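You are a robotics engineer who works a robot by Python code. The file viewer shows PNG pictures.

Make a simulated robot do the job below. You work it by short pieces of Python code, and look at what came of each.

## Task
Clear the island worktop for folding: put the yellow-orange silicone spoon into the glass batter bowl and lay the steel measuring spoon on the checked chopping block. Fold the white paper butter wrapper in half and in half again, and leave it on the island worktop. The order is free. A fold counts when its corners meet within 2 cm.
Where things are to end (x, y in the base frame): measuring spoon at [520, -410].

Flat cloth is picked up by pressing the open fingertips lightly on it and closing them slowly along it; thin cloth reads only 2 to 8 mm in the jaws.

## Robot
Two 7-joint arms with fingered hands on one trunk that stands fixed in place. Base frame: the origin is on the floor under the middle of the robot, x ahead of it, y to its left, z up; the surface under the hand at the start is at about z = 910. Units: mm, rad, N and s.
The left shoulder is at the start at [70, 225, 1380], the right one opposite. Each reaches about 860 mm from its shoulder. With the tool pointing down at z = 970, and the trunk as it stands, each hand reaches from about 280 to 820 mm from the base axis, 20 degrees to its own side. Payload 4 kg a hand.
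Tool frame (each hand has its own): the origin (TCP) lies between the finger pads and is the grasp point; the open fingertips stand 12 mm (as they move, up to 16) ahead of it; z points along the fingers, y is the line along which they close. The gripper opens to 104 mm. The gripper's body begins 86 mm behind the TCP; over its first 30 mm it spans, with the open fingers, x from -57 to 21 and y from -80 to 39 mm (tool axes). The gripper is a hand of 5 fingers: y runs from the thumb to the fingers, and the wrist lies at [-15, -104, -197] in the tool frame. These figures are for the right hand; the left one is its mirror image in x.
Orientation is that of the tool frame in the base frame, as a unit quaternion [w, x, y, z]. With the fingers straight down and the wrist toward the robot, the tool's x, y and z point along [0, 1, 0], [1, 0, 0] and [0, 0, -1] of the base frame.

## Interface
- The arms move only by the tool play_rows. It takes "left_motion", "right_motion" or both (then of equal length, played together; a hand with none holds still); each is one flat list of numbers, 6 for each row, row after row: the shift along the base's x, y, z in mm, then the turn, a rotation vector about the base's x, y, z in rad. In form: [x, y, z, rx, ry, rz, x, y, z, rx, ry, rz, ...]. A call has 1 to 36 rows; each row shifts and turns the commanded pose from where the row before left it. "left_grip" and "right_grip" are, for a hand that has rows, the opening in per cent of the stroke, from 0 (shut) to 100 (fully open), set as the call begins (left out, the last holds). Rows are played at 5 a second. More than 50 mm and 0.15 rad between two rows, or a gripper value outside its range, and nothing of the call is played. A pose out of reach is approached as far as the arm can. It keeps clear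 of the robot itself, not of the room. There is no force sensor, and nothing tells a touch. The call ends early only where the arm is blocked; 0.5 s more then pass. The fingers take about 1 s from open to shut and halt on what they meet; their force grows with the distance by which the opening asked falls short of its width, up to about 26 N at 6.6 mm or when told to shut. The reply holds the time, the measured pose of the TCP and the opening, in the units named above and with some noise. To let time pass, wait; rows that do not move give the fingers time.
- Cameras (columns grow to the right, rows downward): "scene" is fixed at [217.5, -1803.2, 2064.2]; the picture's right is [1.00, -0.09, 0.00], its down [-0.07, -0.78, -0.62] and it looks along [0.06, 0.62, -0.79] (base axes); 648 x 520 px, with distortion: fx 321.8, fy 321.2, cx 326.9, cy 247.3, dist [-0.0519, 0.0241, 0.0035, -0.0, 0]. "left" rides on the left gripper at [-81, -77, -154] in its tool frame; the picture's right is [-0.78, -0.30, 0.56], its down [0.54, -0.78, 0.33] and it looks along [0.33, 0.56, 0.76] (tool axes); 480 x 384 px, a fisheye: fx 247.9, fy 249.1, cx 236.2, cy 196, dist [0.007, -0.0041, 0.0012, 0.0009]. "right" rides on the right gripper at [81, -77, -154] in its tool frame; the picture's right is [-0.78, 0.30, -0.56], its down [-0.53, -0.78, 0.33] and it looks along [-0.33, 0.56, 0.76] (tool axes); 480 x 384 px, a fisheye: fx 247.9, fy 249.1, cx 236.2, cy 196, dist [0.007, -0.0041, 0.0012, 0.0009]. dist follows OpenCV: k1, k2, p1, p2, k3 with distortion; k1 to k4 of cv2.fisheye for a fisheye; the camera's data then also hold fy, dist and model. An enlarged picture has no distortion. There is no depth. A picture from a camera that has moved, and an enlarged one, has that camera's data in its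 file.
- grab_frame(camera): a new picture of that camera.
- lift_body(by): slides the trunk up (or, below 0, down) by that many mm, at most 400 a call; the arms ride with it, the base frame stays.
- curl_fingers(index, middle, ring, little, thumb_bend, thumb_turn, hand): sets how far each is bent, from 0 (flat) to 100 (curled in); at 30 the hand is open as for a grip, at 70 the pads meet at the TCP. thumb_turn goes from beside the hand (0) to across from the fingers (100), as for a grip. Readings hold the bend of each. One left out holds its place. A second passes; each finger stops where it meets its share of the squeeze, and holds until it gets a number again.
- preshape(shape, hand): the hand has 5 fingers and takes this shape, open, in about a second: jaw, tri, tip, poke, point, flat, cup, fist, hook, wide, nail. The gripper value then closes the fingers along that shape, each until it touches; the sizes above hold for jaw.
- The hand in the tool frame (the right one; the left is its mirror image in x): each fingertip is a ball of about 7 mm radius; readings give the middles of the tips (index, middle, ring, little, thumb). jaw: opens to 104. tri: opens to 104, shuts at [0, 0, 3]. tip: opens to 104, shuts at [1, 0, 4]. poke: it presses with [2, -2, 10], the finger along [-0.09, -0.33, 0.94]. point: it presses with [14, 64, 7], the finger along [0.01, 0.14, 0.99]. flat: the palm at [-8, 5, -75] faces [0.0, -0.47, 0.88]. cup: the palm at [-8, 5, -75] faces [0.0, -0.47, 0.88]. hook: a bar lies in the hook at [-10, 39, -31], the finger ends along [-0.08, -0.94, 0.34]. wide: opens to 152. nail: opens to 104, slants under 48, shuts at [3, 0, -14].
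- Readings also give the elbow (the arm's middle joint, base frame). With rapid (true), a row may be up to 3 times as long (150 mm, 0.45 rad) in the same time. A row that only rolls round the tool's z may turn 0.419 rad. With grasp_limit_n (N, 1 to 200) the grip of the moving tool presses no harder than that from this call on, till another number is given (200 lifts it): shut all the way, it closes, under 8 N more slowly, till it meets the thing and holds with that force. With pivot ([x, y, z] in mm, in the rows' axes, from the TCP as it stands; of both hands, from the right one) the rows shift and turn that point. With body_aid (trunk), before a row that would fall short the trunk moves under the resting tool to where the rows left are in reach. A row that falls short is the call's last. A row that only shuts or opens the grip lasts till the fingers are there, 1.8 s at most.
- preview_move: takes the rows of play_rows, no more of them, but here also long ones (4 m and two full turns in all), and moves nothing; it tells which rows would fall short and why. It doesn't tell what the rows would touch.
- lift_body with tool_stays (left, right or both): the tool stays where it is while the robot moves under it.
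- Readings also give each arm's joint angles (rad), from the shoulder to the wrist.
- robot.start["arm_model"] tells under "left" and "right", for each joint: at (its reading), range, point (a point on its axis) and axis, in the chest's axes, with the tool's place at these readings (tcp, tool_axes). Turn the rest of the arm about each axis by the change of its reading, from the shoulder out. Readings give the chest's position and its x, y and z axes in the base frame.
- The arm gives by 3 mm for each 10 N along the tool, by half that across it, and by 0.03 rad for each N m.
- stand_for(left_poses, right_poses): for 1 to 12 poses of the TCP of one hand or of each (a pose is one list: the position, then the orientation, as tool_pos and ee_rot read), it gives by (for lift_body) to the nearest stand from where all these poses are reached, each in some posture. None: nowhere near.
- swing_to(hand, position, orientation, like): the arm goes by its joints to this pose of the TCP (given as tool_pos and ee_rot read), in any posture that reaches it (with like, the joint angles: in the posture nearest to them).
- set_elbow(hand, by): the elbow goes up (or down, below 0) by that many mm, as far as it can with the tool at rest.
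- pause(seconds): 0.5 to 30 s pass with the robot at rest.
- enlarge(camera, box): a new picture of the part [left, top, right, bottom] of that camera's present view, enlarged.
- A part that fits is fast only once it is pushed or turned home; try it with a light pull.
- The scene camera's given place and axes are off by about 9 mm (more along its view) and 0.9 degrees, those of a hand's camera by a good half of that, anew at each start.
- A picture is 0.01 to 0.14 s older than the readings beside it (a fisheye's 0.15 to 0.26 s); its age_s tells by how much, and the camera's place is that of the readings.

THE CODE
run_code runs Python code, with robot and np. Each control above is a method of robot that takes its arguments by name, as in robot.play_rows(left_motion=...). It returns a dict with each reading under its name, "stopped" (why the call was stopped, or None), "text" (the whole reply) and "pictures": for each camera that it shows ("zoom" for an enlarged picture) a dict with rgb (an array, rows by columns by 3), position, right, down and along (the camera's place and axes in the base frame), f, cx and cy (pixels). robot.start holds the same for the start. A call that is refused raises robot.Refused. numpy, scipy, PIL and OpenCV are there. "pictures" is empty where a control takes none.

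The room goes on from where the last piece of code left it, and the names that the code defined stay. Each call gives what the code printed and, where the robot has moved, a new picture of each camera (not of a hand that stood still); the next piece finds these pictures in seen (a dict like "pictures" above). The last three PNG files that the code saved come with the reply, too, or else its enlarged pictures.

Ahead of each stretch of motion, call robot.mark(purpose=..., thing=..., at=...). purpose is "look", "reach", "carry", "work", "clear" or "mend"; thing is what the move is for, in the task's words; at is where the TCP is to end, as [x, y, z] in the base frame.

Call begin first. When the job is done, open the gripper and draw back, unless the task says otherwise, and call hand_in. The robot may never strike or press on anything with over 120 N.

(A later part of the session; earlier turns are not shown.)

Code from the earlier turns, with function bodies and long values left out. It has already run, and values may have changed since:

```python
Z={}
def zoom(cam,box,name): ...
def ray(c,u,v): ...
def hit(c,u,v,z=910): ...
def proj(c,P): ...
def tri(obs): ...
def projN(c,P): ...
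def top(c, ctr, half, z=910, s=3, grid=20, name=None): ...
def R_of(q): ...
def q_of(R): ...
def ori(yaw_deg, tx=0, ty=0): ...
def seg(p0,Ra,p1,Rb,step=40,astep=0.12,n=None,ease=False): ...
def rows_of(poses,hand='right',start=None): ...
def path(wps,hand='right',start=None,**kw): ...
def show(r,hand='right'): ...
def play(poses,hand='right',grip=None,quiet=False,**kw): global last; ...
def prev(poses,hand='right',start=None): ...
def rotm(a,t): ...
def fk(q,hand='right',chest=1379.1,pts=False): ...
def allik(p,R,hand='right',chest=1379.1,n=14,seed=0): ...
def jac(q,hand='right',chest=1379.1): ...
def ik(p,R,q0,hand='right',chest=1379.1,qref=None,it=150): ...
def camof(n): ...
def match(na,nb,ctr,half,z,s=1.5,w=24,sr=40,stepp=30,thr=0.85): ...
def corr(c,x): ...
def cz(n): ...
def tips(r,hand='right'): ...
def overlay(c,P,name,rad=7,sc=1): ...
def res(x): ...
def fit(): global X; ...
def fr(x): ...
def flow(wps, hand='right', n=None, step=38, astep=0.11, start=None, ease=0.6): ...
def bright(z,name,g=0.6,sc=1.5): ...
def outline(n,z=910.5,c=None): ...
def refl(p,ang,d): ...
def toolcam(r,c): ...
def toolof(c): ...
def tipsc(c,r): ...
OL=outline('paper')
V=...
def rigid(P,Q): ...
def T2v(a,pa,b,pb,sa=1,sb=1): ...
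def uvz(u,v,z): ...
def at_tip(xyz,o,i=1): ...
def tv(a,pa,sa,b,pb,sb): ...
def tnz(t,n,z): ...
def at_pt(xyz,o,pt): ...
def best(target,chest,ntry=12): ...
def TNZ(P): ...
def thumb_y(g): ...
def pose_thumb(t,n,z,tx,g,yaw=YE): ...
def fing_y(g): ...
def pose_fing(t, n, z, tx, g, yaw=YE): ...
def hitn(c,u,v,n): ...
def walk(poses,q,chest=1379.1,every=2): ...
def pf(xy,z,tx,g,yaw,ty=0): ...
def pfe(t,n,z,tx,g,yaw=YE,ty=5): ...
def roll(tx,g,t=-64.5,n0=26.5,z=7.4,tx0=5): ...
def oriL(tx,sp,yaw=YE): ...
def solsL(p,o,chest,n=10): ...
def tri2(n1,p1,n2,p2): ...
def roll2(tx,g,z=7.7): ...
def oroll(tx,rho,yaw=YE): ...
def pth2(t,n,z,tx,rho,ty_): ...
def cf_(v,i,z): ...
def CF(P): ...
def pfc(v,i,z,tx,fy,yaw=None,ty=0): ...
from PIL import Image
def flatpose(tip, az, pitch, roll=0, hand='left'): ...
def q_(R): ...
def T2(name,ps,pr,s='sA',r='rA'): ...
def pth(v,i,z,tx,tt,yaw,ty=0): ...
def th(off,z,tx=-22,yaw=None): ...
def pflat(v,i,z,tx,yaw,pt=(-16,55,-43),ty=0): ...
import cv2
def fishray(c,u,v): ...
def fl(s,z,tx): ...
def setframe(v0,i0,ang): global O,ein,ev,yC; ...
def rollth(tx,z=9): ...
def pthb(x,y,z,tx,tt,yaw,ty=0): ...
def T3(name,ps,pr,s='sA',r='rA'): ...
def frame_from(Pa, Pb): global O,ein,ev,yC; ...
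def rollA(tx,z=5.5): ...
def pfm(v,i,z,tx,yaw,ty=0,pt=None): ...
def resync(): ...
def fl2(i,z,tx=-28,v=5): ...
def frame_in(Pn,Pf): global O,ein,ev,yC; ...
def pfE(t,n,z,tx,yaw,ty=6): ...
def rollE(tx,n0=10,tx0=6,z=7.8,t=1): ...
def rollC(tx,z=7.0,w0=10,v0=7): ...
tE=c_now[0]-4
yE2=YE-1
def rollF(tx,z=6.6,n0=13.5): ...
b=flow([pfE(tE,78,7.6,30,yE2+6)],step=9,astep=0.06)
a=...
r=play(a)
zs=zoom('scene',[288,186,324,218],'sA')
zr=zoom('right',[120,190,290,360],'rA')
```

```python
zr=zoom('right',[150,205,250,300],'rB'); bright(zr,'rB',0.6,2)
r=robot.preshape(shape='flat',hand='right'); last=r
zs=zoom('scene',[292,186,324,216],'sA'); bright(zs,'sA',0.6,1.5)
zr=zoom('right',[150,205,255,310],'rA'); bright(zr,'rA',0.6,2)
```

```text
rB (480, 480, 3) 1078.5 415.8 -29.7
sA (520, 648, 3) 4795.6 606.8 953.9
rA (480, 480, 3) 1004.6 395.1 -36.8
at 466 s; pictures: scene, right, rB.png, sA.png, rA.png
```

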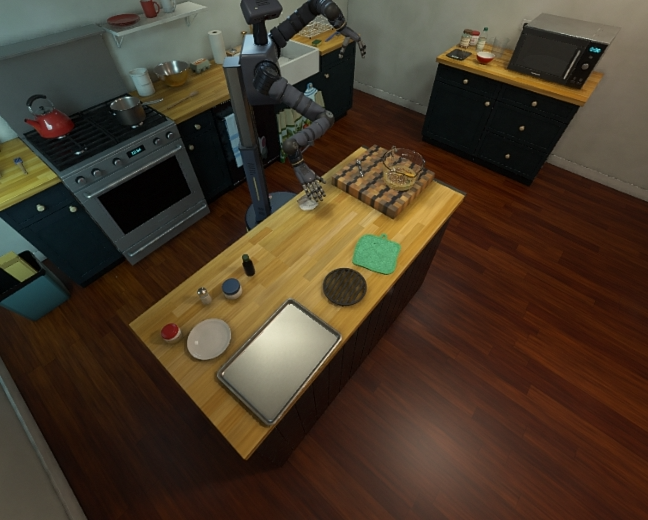

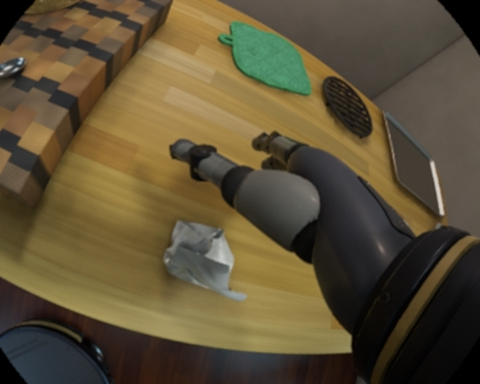

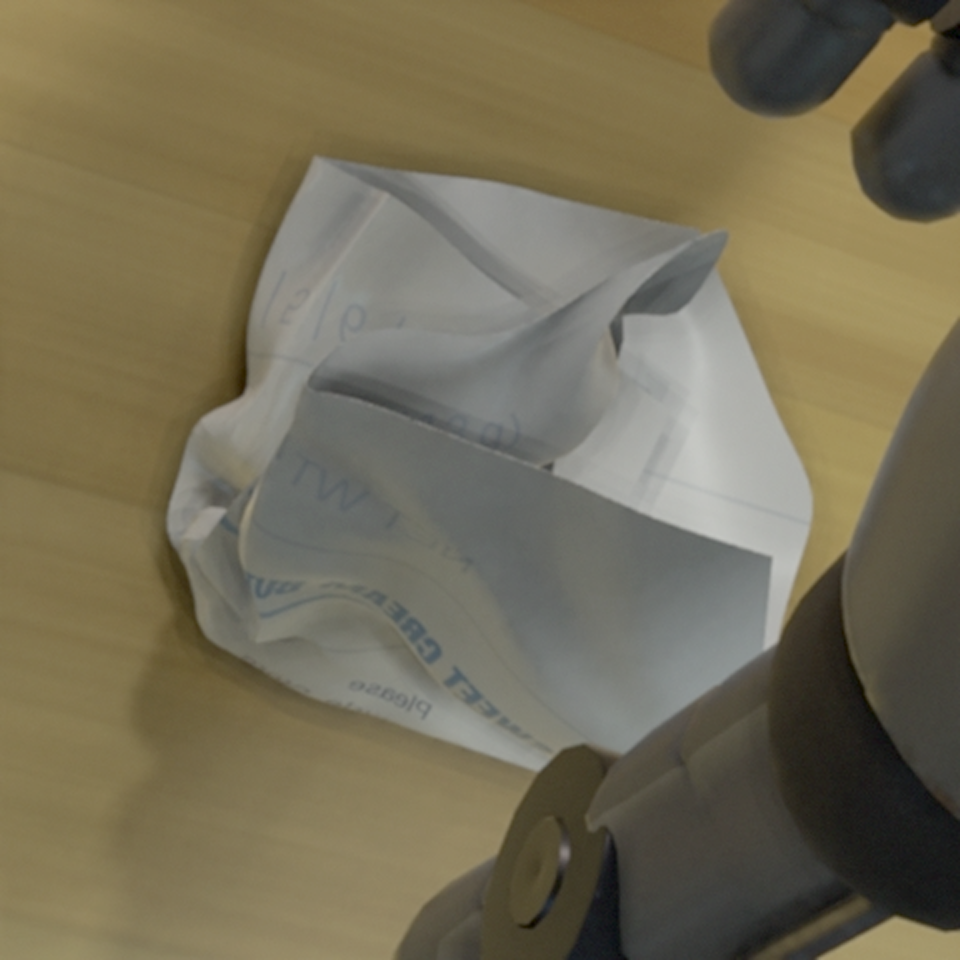

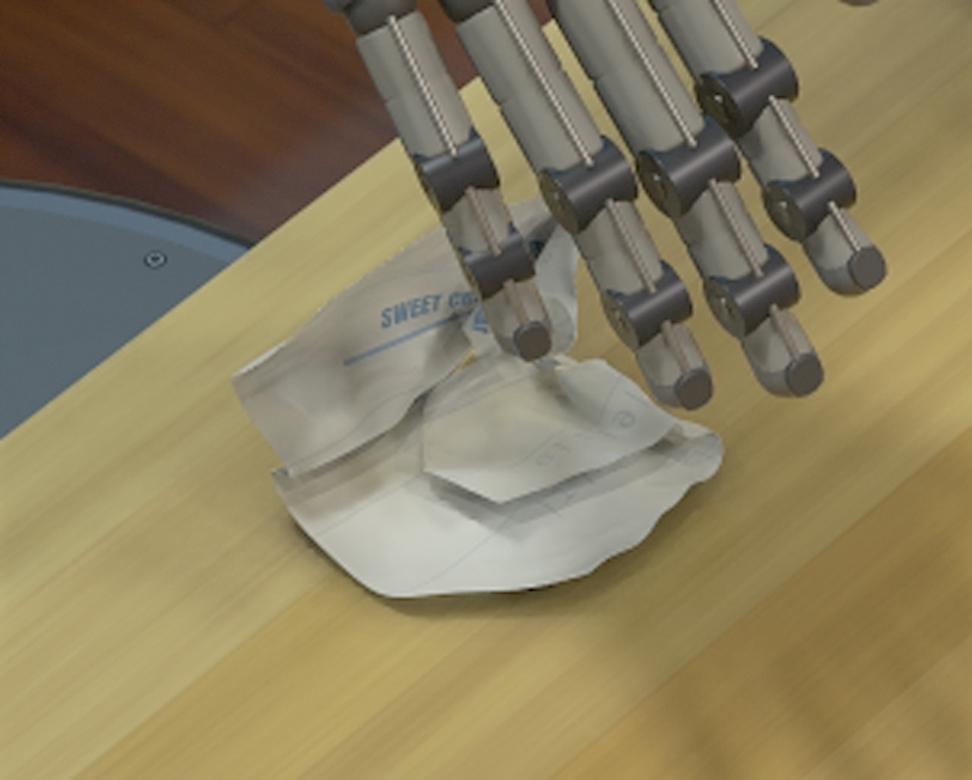

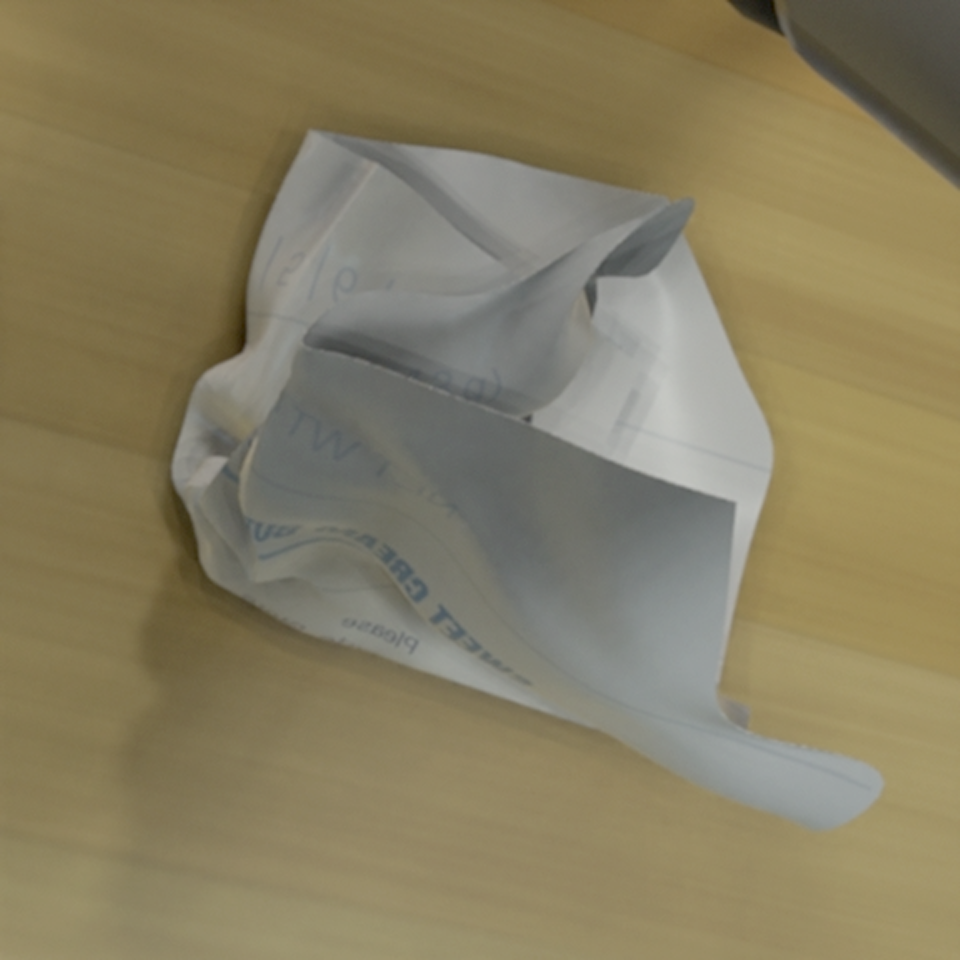

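```python
import time
zs=zoom('scene',[292,186,324,216],'sA'); zr=zoom('right',[150,205,255,310],'rA')
bright(zs,'sA',0.8,1.5); bright(zr,'rA',0.7,2)
r=robot.grab_frame(camera='right'); im=r['pictures']['right']['rgb']
Image.fromarray(cv2.resize(im,None,fx=2,fy=2,interpolation=cv2.INTER_CUBIC)).save('rfull.png')
print(r['text'])
```

```text
sA (520, 648, 3) 4795.6 606.8 953.9
rA (480, 480, 3) 1004.6 395.1 -36.8
taken
at 466 s; pictures: sA.png, rA.png, rfull.png
```

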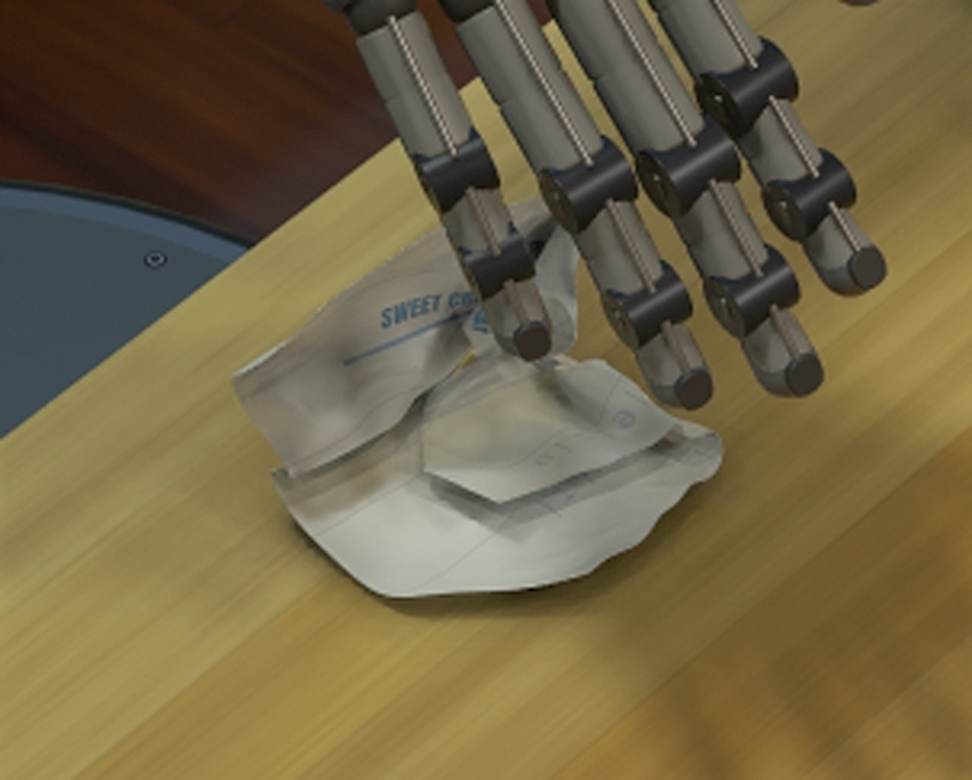

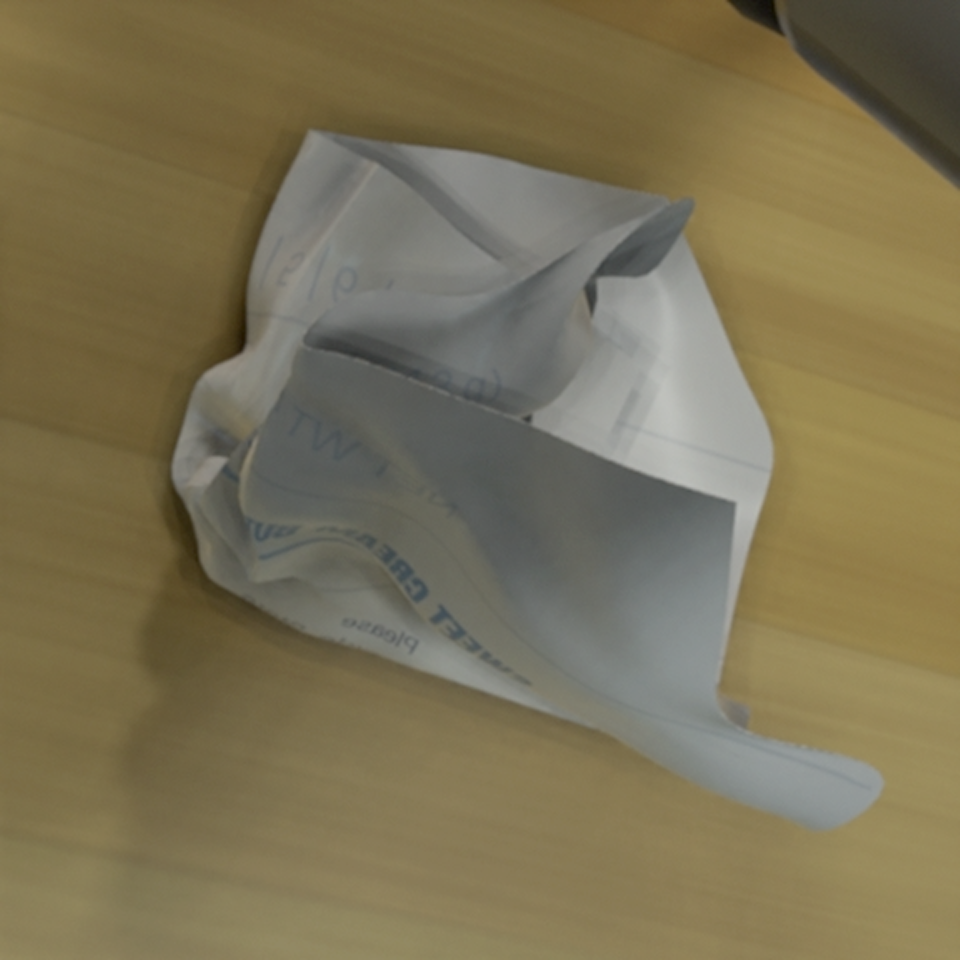

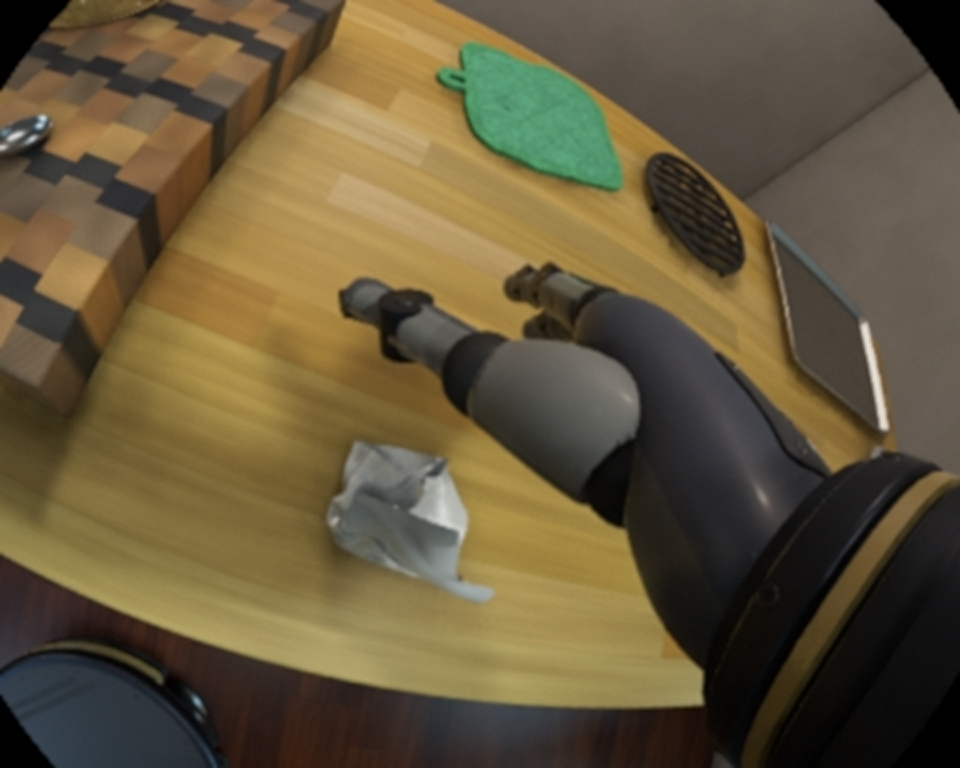

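```python
Pap=T3('apex',(718,440),(310,130))
PI=T3('I',(590,575),(668,197))
PJ=T3('J',(388,597),(772,450))
PL=T3('L',(232,377),(882,785))
Ppl=T3('pleat',(273,470),(748,712))
Prc=T3('root corner',(545,200),(305,343))
# rays for N and A
for nm,px in [('N',(736,503)),('A',(694,200)),('rootcorner',(305,343)),('spine+',(215,585)),('spine-',(600,728)),('notch',(175,470))]:
    for z in [0,5,20,30,40,50,60,70]:
        P=hit(cz('rA'),px[0]/2,px[1]/2,909.5+z)
        # project into scene zoom
        c=cz('sA'); d=P-np.array(c['position']); u=c['cx']+c['f']*(d@np.array(c['right']))/(d@np.array(c['along'])); v=c['cy']+c['f']*(d@np.array(c['down']))/(d@np.array(c['along']))
        print(nm,z,np.round(P[:2]),np.round([u*1.5,v*1.5]))
```

```text
apex [ 280. -602.    9.] tnz [ 50. 134.   9.] 1.0
I [ 248. -644.   11.] tnz [ -3. 142.  11.] 0.4
J [ 205. -642.    5.] tnz [-32. 110.   5.] 2.8
L [ 173. -614.   49.] tnz [-35.  67.  49.] 1.2
pleat [ 180. -614.   20.] tnz [-29.  73.  20.] 2.2
root corner [ 249. -574.   60.] tnz [48. 93. 60.] 5.9
N 0 [ 203. -635.] [393. 594.]
N 5 [ 204. -633.] [396. 571.]
N 20 [ 207. -627.] [402. 503.]
N 30 [ 209. -623.] [407. 456.]
N 40 [ 210. -618.] [412. 410.]
N 50 [ 212. -614.] [416. 363.]
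N 60 [ 214. -610.] [421. 316.]
N 70 [ 216. -606.] [426. 269.]
A 0 [ 246. -653.] [586. 638.]
A 5 [ 246. -651.] [585. 614.]
A 20 [ 246. -643.] [583. 543.]
A 30 [ 247. -639.] [581. 495.]
A 40 [ 247. -634.] [579. 447.]
A 50 [ 247. -629.] [578. 399.]
A 60 [ 248. -624.] [576. 350.]
A 70 [ 248. -619.] [574. 301.]
rootcorner 0 [ 255. -590.] [612. 439.]
rootcorner 5 [ 255. -589.] [610. 419.]
rootcorner 20 [ 255. -585.] [607. 359.]
rootcorner 30 [ 255. -582.] [604. 318.]
rootcorner 40 [ 255. -579.] [602. 277.]
rootcorner 50 [ 255. -577.] [599. 236.]
rootcorner 60 [ 255. -574.] [597. 195.]
rootcorner 70 [ 255. -572.] [594. 153.]
spine+ 0 [ 233. -565.] [509. 369.]
spine+ 5 [ 233. -564.] [509. 351.]
spine+ 20 [ 235. -561.] [510. 294.]
spine+ 30 [ 235. -560.] [511. 256.]
spine+ 40 [ 236. -558.] [512. 218.]
spine+ 50 [ 237. -556.] [513. 180.]
spine+ 60 [ 238. -554.] [514. 141.]
spine+ 70 [ 238. -553.] [515. 101.]
spine- 0 [ 188. -601.] [320. 493.]
spine- 5 [ 189. -600.] [324. 472.]
spine- 20 [ 193. -595.] [334. 409.]
spine- 30 [ 195. -592.] [341. 366.]
spine- 40 [ 197. -589.] [348. 324.]
spine- 50 [ 200. -586.] [355. 281.]
spine- 60 [ 202. -583.] [362. 237.]
spine- 70 [ 205. -580.] [369. 194.]
notch 0 [ 249. -567.] [577. 371.]
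notch 5 [ 249. -566.] [577. 353.]
notch 20 [ 249. -563.] [575. 296.]
notch 30 [ 249. -561.] [573. 258.]
notch 40 [ 250. -560.] [572. 220.]
notch 50 [ 250. -558.] [571. 181.]
notch 60 [ 250. -556.] [569. 142.]
notch 70 [ 250. -554.] [568. 103.]
at 466 s; pictures: none, as the robot has not moved
```

```python
for z in [5,8,11,14,17,20]:
    P=hit(cz('sA'),500/1.5,503/1.5,909.5+z); print('F',z,np.round(P[:2]),'F-I',np.round(np.linalg.norm(P-PI),1),'F-apex',np.round(np.linalg.norm(P-Pap),1))
print('I-apex',np.linalg.norm(PI-Pap))
r=robot.grab_frame(camera='scene')
print(last['text'])
print(np.round(tips(last)-[0,0,909.5]))
zs=zoom('scene',[300,196,318,212],'sB'); bright(zs,'sB',0.8,1.5)
zr=zoom('right',[175,212,235,272],'rB'); bright(zr,'rB',0.7,2)
```

```text
F 5 [ 229. -613.] F-I 36.9 F-apex 52.9
F 8 [ 229. -616.] F-I 33.9 F-apex 53.5
F 11 [ 229. -620.] F-I 31.3 F-apex 54.5
F 14 [ 229. -623.] F-I 29.1 F-apex 55.8
F 17 [ 229. -626.] F-I 27.4 F-apex 57.3
F 20 [ 228. -629.] F-I 26.3 F-apex 59.2
I-apex 53.35030373039982
time: 465.9
left_tool_pos: [502.3, -28.2, 1401.0]
left_ee_rot: [0.0, 0.707, 0.707, 0.0]
left_gripper_width: 103.7
left_shape: jaw
left_bend: [30.0, 30.0, 30.0, 30.0, 30.0, 97.0]
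left_fingertips: [[-6.0, 57.6, 3.0], [10.7, 59.0, 3.8], [27.9, 59.6, -0.8], [42.8, 56.2, -19.5], [-0.3, -58.9, 1.4]]
left_joint angles: [2.126, 0.257, -1.529, 1.663, 1.485, -1.597, 1.403]
left_elbow: [344.9, 287.6, 1550.3]
right_tool_pos: [242.2, -597.7, 1022.4]
right_ee_rot: [-0.064, 0.952, 0.298, 0.034]
right_gripper_width: 0.0
right_shape: flat
right_bend: [1.0, 2.0, 3.0, 9.0, 32.0, 8.0]
right_fingertips: [[11.9, 94.0, -22.6], [-11.3, 102.8, -15.5], [-33.4, 94.2, -19.6], [-54.3, 70.5, -30.6], [48.2, 52.5, -45.0]]
right_joint angles: [1.005, 0.152, 1.827, 2.035, -0.459, -1.593, -1.189]
right_elbow: [340.1, -295.0, 1200.5]
trunk travel left (down, up): [-875.0, 65.0]
chest position: [-0.1, 0.8, 1378.4]
chest axes: [[1.0, 0.0, -0.0002], [0.0, 1.0, 0.0002], [0.0002, -0.0002, 1.0]]
[[ 305. -671.  127.]
 [ 291. -690.  117.]
 [ 268. -696.  119.]
 [ 237. -690.  130.]
 [ 311. -620.  157.]]
sB (520, 648, 3) 4795.6 591.4 907.7
rB (480, 480, 3) 1790.6 477.0 -105.5
at 466 s; pictures: sB.png, rB.png
```

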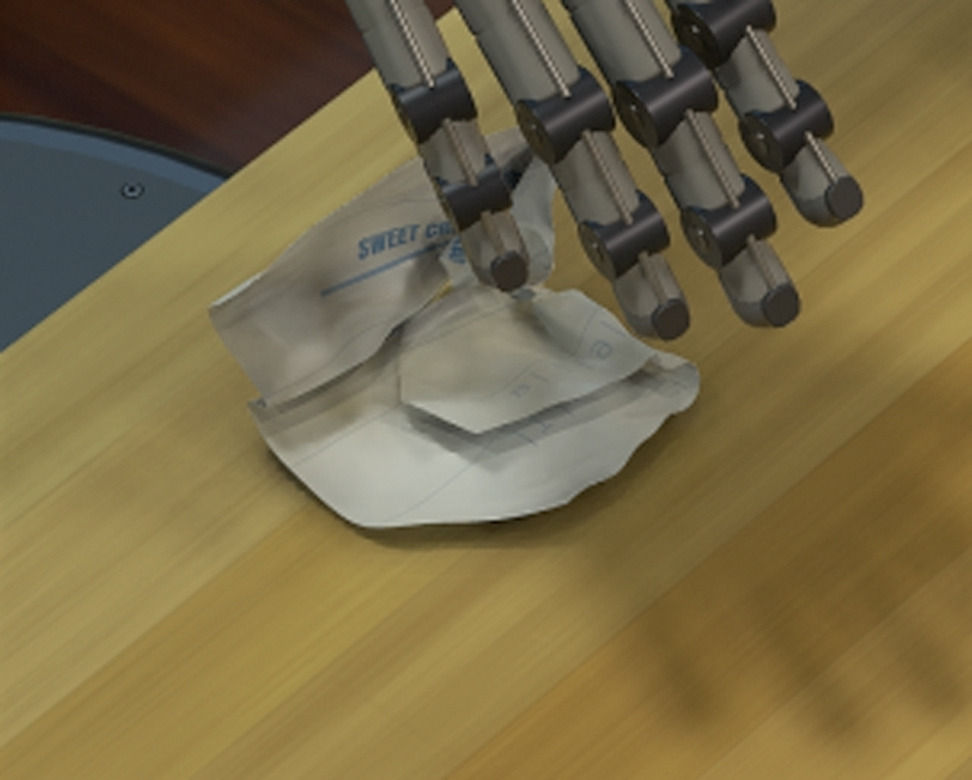

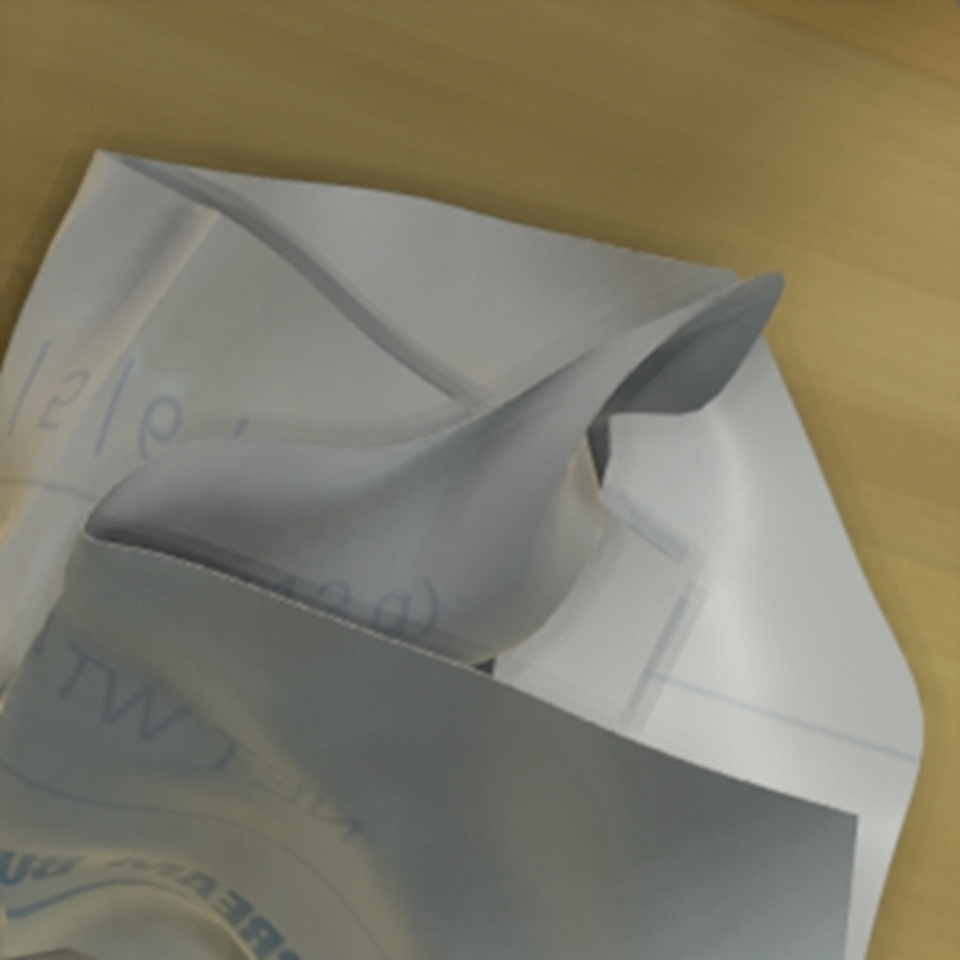

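```python
import os,glob
fs=sorted(glob.glob('*.png'),key=os.path.getmtime)
print(os.getcwd(),len(fs))
print([(f,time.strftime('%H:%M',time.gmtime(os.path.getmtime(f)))) for f in fs])
print(list(Z.keys()))
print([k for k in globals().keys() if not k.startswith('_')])
```

```text
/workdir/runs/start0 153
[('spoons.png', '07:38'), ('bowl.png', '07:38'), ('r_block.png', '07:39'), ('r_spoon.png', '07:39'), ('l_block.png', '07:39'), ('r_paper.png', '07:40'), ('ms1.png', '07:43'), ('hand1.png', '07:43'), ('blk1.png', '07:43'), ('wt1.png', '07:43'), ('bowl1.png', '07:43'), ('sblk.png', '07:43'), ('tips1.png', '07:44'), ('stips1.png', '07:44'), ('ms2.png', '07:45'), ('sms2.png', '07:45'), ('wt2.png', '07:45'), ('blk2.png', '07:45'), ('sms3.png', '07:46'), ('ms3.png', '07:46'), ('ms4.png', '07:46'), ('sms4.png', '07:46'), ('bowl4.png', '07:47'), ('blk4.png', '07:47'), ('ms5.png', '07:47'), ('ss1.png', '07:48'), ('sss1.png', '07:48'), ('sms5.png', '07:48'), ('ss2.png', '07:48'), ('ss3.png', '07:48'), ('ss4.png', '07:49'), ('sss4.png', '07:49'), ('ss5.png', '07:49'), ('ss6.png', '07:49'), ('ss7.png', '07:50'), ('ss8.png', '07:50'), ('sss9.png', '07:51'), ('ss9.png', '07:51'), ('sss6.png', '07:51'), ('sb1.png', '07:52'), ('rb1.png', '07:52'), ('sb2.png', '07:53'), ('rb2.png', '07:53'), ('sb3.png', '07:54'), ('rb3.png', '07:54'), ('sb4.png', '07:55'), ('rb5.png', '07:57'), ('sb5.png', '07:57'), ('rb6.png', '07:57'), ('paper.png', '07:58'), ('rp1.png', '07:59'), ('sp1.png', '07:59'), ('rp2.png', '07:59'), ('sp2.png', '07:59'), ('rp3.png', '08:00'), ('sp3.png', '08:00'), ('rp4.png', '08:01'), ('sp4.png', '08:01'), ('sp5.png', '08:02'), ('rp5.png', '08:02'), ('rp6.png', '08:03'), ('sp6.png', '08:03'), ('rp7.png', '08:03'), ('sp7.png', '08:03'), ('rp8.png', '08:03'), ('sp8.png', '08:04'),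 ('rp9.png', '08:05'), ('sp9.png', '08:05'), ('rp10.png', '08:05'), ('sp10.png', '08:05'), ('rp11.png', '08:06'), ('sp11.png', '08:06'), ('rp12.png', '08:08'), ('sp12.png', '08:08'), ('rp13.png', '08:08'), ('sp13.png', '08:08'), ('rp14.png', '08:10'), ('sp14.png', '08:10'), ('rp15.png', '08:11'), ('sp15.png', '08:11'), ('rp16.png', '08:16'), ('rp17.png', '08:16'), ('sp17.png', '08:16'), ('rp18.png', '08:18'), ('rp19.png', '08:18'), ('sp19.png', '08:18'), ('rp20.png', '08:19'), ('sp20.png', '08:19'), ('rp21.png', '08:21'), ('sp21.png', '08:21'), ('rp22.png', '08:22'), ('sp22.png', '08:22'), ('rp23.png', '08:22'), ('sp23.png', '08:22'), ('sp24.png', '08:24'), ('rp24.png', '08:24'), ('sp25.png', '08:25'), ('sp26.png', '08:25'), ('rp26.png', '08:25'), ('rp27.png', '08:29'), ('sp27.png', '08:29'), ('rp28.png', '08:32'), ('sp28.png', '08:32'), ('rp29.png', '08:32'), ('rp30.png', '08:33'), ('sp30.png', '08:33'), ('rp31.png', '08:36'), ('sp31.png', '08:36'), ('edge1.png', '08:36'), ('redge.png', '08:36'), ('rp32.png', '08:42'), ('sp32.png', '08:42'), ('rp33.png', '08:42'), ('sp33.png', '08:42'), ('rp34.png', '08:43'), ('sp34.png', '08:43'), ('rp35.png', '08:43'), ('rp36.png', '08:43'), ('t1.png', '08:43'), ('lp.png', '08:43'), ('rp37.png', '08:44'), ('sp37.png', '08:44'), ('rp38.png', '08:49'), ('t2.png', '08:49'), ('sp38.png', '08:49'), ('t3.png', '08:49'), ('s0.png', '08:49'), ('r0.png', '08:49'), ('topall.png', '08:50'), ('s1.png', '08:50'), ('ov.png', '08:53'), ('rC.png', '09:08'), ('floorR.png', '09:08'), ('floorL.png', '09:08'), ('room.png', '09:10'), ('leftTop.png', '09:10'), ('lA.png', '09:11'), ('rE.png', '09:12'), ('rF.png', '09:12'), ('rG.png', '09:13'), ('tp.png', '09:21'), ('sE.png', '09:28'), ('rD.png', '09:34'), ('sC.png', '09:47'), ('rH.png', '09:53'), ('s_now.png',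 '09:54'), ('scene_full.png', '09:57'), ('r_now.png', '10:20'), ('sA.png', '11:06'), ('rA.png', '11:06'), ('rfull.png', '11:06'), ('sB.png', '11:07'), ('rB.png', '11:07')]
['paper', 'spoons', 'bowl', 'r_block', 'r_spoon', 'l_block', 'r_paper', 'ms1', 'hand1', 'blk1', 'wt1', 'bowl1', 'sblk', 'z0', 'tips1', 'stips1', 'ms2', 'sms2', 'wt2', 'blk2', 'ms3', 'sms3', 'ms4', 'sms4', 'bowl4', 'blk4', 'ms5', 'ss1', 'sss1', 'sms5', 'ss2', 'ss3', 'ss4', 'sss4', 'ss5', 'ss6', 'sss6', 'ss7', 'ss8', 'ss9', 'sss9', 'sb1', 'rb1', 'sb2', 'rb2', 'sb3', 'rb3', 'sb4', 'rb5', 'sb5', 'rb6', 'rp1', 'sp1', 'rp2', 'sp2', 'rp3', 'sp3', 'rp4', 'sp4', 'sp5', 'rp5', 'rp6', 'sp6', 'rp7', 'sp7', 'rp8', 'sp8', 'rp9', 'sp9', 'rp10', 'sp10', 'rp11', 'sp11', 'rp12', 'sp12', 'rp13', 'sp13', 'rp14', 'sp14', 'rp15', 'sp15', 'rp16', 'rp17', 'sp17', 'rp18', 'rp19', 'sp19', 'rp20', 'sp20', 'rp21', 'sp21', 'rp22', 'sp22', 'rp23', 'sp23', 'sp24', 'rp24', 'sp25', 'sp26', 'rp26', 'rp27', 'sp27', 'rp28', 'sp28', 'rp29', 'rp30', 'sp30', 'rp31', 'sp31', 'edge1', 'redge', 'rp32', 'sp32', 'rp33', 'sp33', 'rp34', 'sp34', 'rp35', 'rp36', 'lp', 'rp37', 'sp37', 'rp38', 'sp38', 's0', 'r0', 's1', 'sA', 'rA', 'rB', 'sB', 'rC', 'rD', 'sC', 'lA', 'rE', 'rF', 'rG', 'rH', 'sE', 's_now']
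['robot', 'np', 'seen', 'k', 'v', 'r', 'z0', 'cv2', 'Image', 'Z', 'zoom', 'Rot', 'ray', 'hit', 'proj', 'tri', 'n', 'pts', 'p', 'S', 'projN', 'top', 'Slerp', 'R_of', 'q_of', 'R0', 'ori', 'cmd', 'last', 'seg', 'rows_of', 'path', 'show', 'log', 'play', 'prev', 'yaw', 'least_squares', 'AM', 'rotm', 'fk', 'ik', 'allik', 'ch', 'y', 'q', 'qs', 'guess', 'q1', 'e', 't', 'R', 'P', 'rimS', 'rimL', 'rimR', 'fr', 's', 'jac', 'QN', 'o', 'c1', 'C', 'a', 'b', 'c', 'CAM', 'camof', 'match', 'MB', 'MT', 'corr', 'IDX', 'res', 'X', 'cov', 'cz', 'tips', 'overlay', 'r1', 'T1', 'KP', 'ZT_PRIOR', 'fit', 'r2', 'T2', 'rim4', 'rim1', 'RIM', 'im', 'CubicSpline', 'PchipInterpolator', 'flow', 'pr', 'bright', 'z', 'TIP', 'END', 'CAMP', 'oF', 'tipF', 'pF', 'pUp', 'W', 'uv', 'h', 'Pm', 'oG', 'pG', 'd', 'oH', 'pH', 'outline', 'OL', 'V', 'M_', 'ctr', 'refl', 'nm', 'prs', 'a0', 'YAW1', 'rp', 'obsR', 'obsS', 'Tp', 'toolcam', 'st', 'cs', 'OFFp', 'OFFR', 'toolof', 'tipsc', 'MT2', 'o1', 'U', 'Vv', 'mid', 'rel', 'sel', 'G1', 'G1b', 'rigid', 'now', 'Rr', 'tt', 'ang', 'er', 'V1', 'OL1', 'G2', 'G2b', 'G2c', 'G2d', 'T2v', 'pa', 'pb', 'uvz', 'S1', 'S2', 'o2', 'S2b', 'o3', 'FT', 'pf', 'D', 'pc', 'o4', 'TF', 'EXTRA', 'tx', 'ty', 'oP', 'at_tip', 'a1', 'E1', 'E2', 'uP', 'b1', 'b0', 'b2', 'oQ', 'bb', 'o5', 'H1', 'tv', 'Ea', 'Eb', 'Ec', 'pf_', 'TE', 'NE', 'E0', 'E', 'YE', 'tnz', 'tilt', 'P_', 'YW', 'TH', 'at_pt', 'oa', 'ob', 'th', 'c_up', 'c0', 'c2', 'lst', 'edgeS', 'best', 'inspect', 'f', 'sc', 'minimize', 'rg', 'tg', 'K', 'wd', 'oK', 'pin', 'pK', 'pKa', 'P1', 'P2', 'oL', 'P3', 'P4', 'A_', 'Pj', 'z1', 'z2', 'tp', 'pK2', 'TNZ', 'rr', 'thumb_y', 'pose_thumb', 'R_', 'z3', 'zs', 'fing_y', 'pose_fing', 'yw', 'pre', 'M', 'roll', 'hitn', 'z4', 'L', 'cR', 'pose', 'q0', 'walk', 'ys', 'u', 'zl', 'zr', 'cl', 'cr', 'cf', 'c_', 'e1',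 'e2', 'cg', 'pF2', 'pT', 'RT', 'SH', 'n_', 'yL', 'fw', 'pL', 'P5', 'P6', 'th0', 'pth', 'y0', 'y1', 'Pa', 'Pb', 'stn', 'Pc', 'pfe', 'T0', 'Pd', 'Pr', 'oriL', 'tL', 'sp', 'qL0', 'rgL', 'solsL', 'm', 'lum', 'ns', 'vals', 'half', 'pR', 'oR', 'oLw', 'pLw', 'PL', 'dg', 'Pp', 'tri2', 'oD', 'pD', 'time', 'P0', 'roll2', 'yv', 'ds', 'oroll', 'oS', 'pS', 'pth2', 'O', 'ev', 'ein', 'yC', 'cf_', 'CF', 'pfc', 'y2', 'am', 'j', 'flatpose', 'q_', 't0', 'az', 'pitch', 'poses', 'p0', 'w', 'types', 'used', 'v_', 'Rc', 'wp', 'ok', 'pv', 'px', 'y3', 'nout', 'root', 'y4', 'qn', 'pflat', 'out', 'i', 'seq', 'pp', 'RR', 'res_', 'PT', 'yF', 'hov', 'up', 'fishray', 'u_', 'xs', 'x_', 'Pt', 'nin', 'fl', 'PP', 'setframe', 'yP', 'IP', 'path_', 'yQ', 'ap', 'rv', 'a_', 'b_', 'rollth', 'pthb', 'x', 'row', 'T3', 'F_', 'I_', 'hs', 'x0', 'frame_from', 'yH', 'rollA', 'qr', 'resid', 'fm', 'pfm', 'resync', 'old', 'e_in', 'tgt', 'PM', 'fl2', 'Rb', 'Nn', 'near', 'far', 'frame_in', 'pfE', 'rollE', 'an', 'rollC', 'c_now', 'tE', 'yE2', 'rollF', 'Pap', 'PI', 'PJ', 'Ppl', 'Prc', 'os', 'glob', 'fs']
at 466 s; pictures: none, as the robot has not moved
```

View /workdir/runs/start0/paper.png

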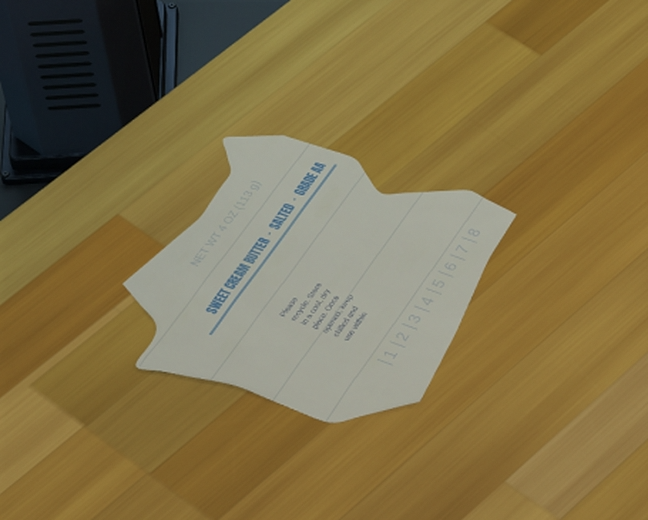

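View /workdir/runs/start0/rp1.png

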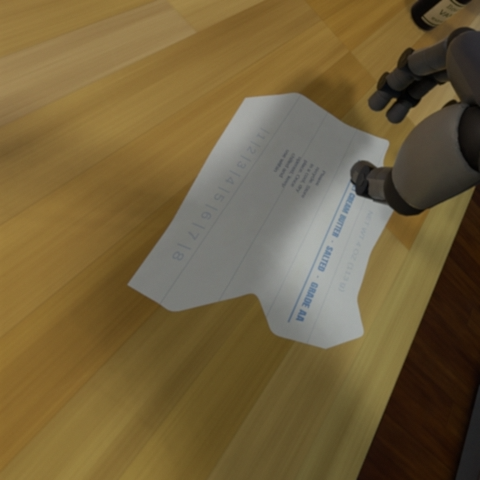

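```python
print(type(V)); 
try:
    for k,v_ in V.items(): print(k,np.round(v_))
except Exception as e: print(np.round(V))
print(type(OL), len(OL))
```

```text
<class 'dict'>
A [  70. -683.]
B [ 101. -685.]
C [ 137. -705.]
D [ 147. -728.]
E [ 191. -730.]
F [ 213. -747.]
I [ 162. -861.]
J [ 121. -869.]
K [  77. -842.]
L [  31. -827.]
M [  40. -805.]
N [  23. -775.]
<class 'numpy.ndarray'> 504
at 466 s; pictures: none, as the robot has not moved
```

```python
z=zoom('scene',[250,90,450,250],'sW'); bright(z,'sW',0.8,1.7)
r=robot.grab_frame(camera='left'); im=r['pictures']['left']['rgb']
Image.fromarray(cv2.resize(im,None,fx=2,fy=2,interpolation=cv2.INTER_CUBIC)).save('lfull.png')
```

```text
sW (520, 648, 3) 1019.6 248.8 511.2
at 466 s; pictures: sW.png, lfull.png
```

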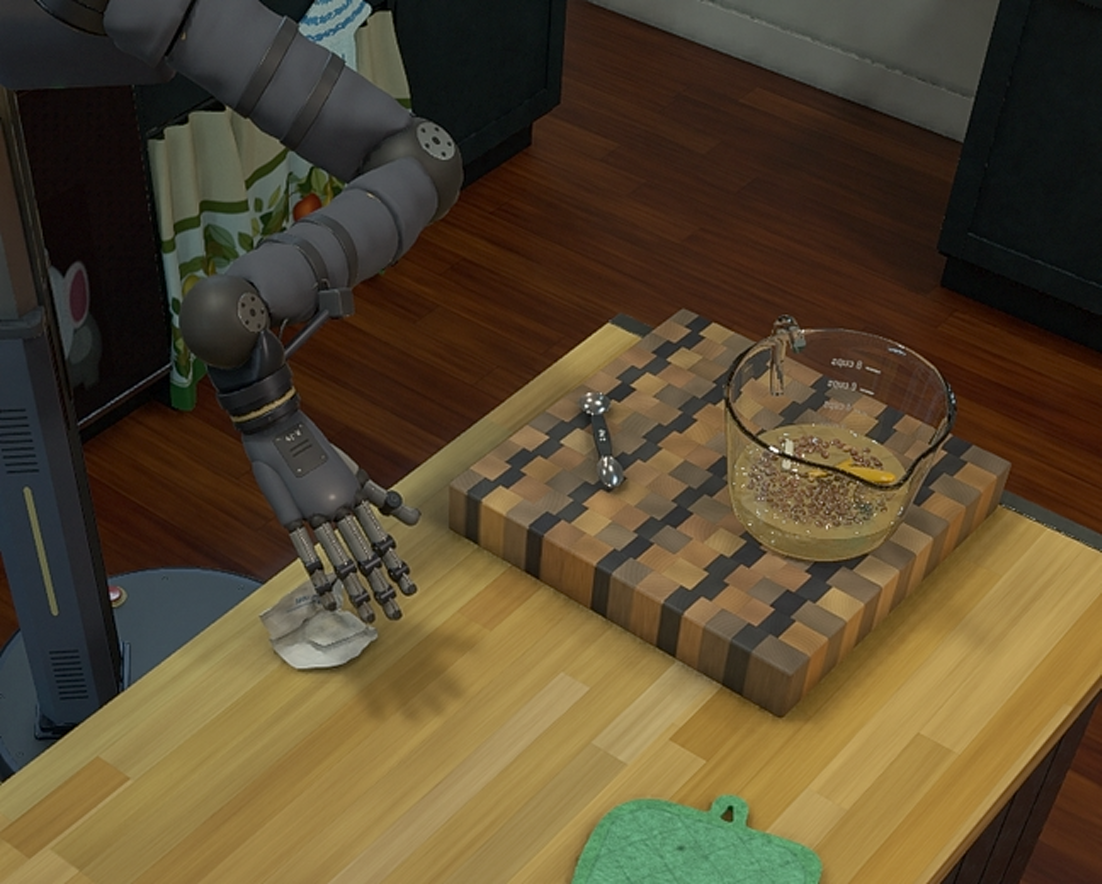

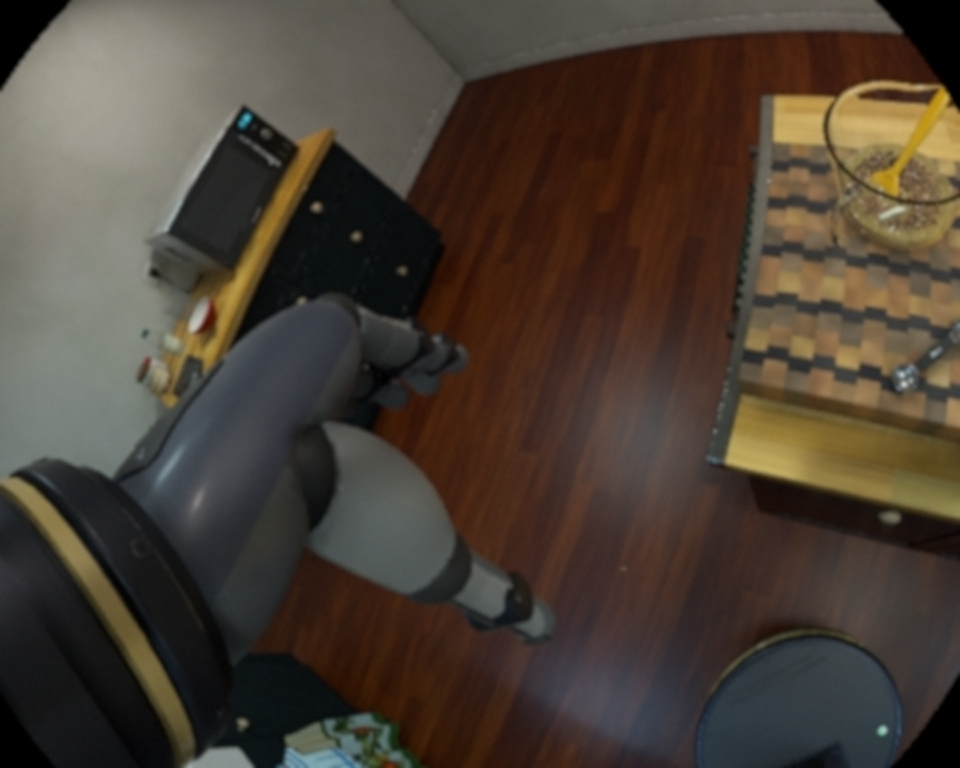

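View /workdir/runs/start0/topall.png

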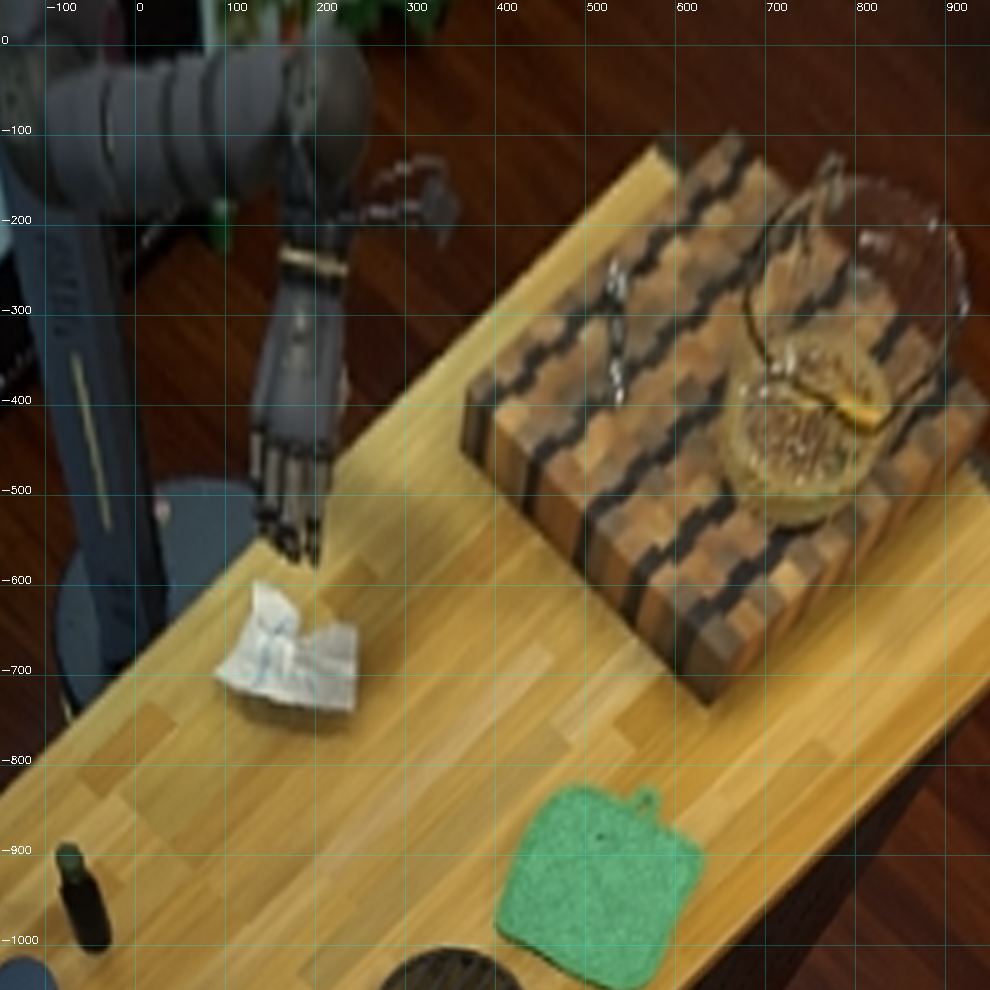

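```python
SP=np.array([233,-565,909.5]); eN=np.array([0.625,-0.78,0]); eS=np.array([0.78,0.625,0])
def PK(P): d=np.array(P)-SP; return np.array([d@eN,d@eS,d[2]])
def pz(c,P):
    d=np.array(P)-np.array(c['position']); a=d@np.array(c['along'])
    return np.array([c['cx']+c['f']*(d@np.array(c['right']))/a, c['cy']+c['f']*(d@np.array(c['down']))/a])
P,e=tv('sB',(655,357),1.5,'rB',(220,203),2); print('strip top',np.round(PK(P)),e)
P,e=tv('sB',(697,380),1.5,'rB',(100,151),2); print('apex',np.round(PK(P)),e)
P,e=tv('sB',(567,503),1.5,'rB',(735,271),2); print('I',np.round(PK(P)),e)
for z in [8,12,16,20,24,28,32]:
    P=hit(cz('sB'),478/1.5,433/1.5,909.5+z); Pm_=hit(cz('sB'),560/1.5,403/1.5,909.5+z); PE=hit(cz('sB'),405/1.5,402/1.5,909.5+z)
    print(z,'F',np.round(PK(P)),np.round(2*pz(cz('rB'),P)),'mid',np.round(2*pz(cz('rB'),Pm_)),'E',np.round(PK(PE)),np.round(2*pz(cz('rB'),PE)))
for px in [(310,130),(275,200),(250,280),(245,345),(205,378),(175,470),(200,545),(215,585)]:
    print(px,[np.round(PK(hit(cz('rA'),px[0]/2,px[1]/2,909.5+z))[:2]).tolist() for z in (3,10,17)])
```

```text
strip top [56.  4. 18.] 1.3
apex [59. 13.  7.] 0.9
I [ 71. -38.  11.] 0.5
8 F [ 37. -35.   8.] [561. 651.] mid [365. 488.] E [ 18. -40.   8.] [537. 908.]
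12 F [ 41. -38.  12.] [621. 620.] mid [425. 456.] E [ 22. -43.  12.] [598. 877.]
16 F [ 44. -40.  16.] [681. 589.] mid [486. 424.] E [ 25. -46.  16.] [660. 845.]
20 F [ 47. -43.  20.] [742. 557.] mid [547. 392.] E [ 28. -48.  20.] [722. 813.]
24 F [ 50. -46.  24.] [803. 525.] mid [609. 360.] E [ 31. -51.  24.] [785. 780.]
28 F [ 53. -48.  28.] [865. 493.] mid [671. 327.] E [ 35. -53.  28.] [849. 747.]
32 F [ 57. -51.  32.] [928. 460.] mid [734. 294.] E [ 38. -56.  32.] [913. 714.]
(310, 130) [[60.0, 14.0], [58.0, 15.0], [56.0, 15.0]]
(275, 200) [[49.0, 14.0], [47.0, 15.0], [46.0, 16.0]]
(250, 280) [[38.0, 13.0], [36.0, 14.0], [35.0, 15.0]]
(245, 345) [[29.0, 10.0], [28.0, 11.0], [27.0, 12.0]]
(205, 378) [[23.0, 13.0], [22.0, 14.0], [21.0, 15.0]]
(175, 470) [[11.0, 12.0], [10.0, 12.0], [9.0, 13.0]]
(200, 545) [[3.0, 5.0], [3.0, 6.0], [2.0, 7.0]]
(215, 585) [[-0.0, 1.0], [-1.0, 2.0], [-2.0, 3.0]]
at 466 s; pictures: none, as the robot has not moved
```

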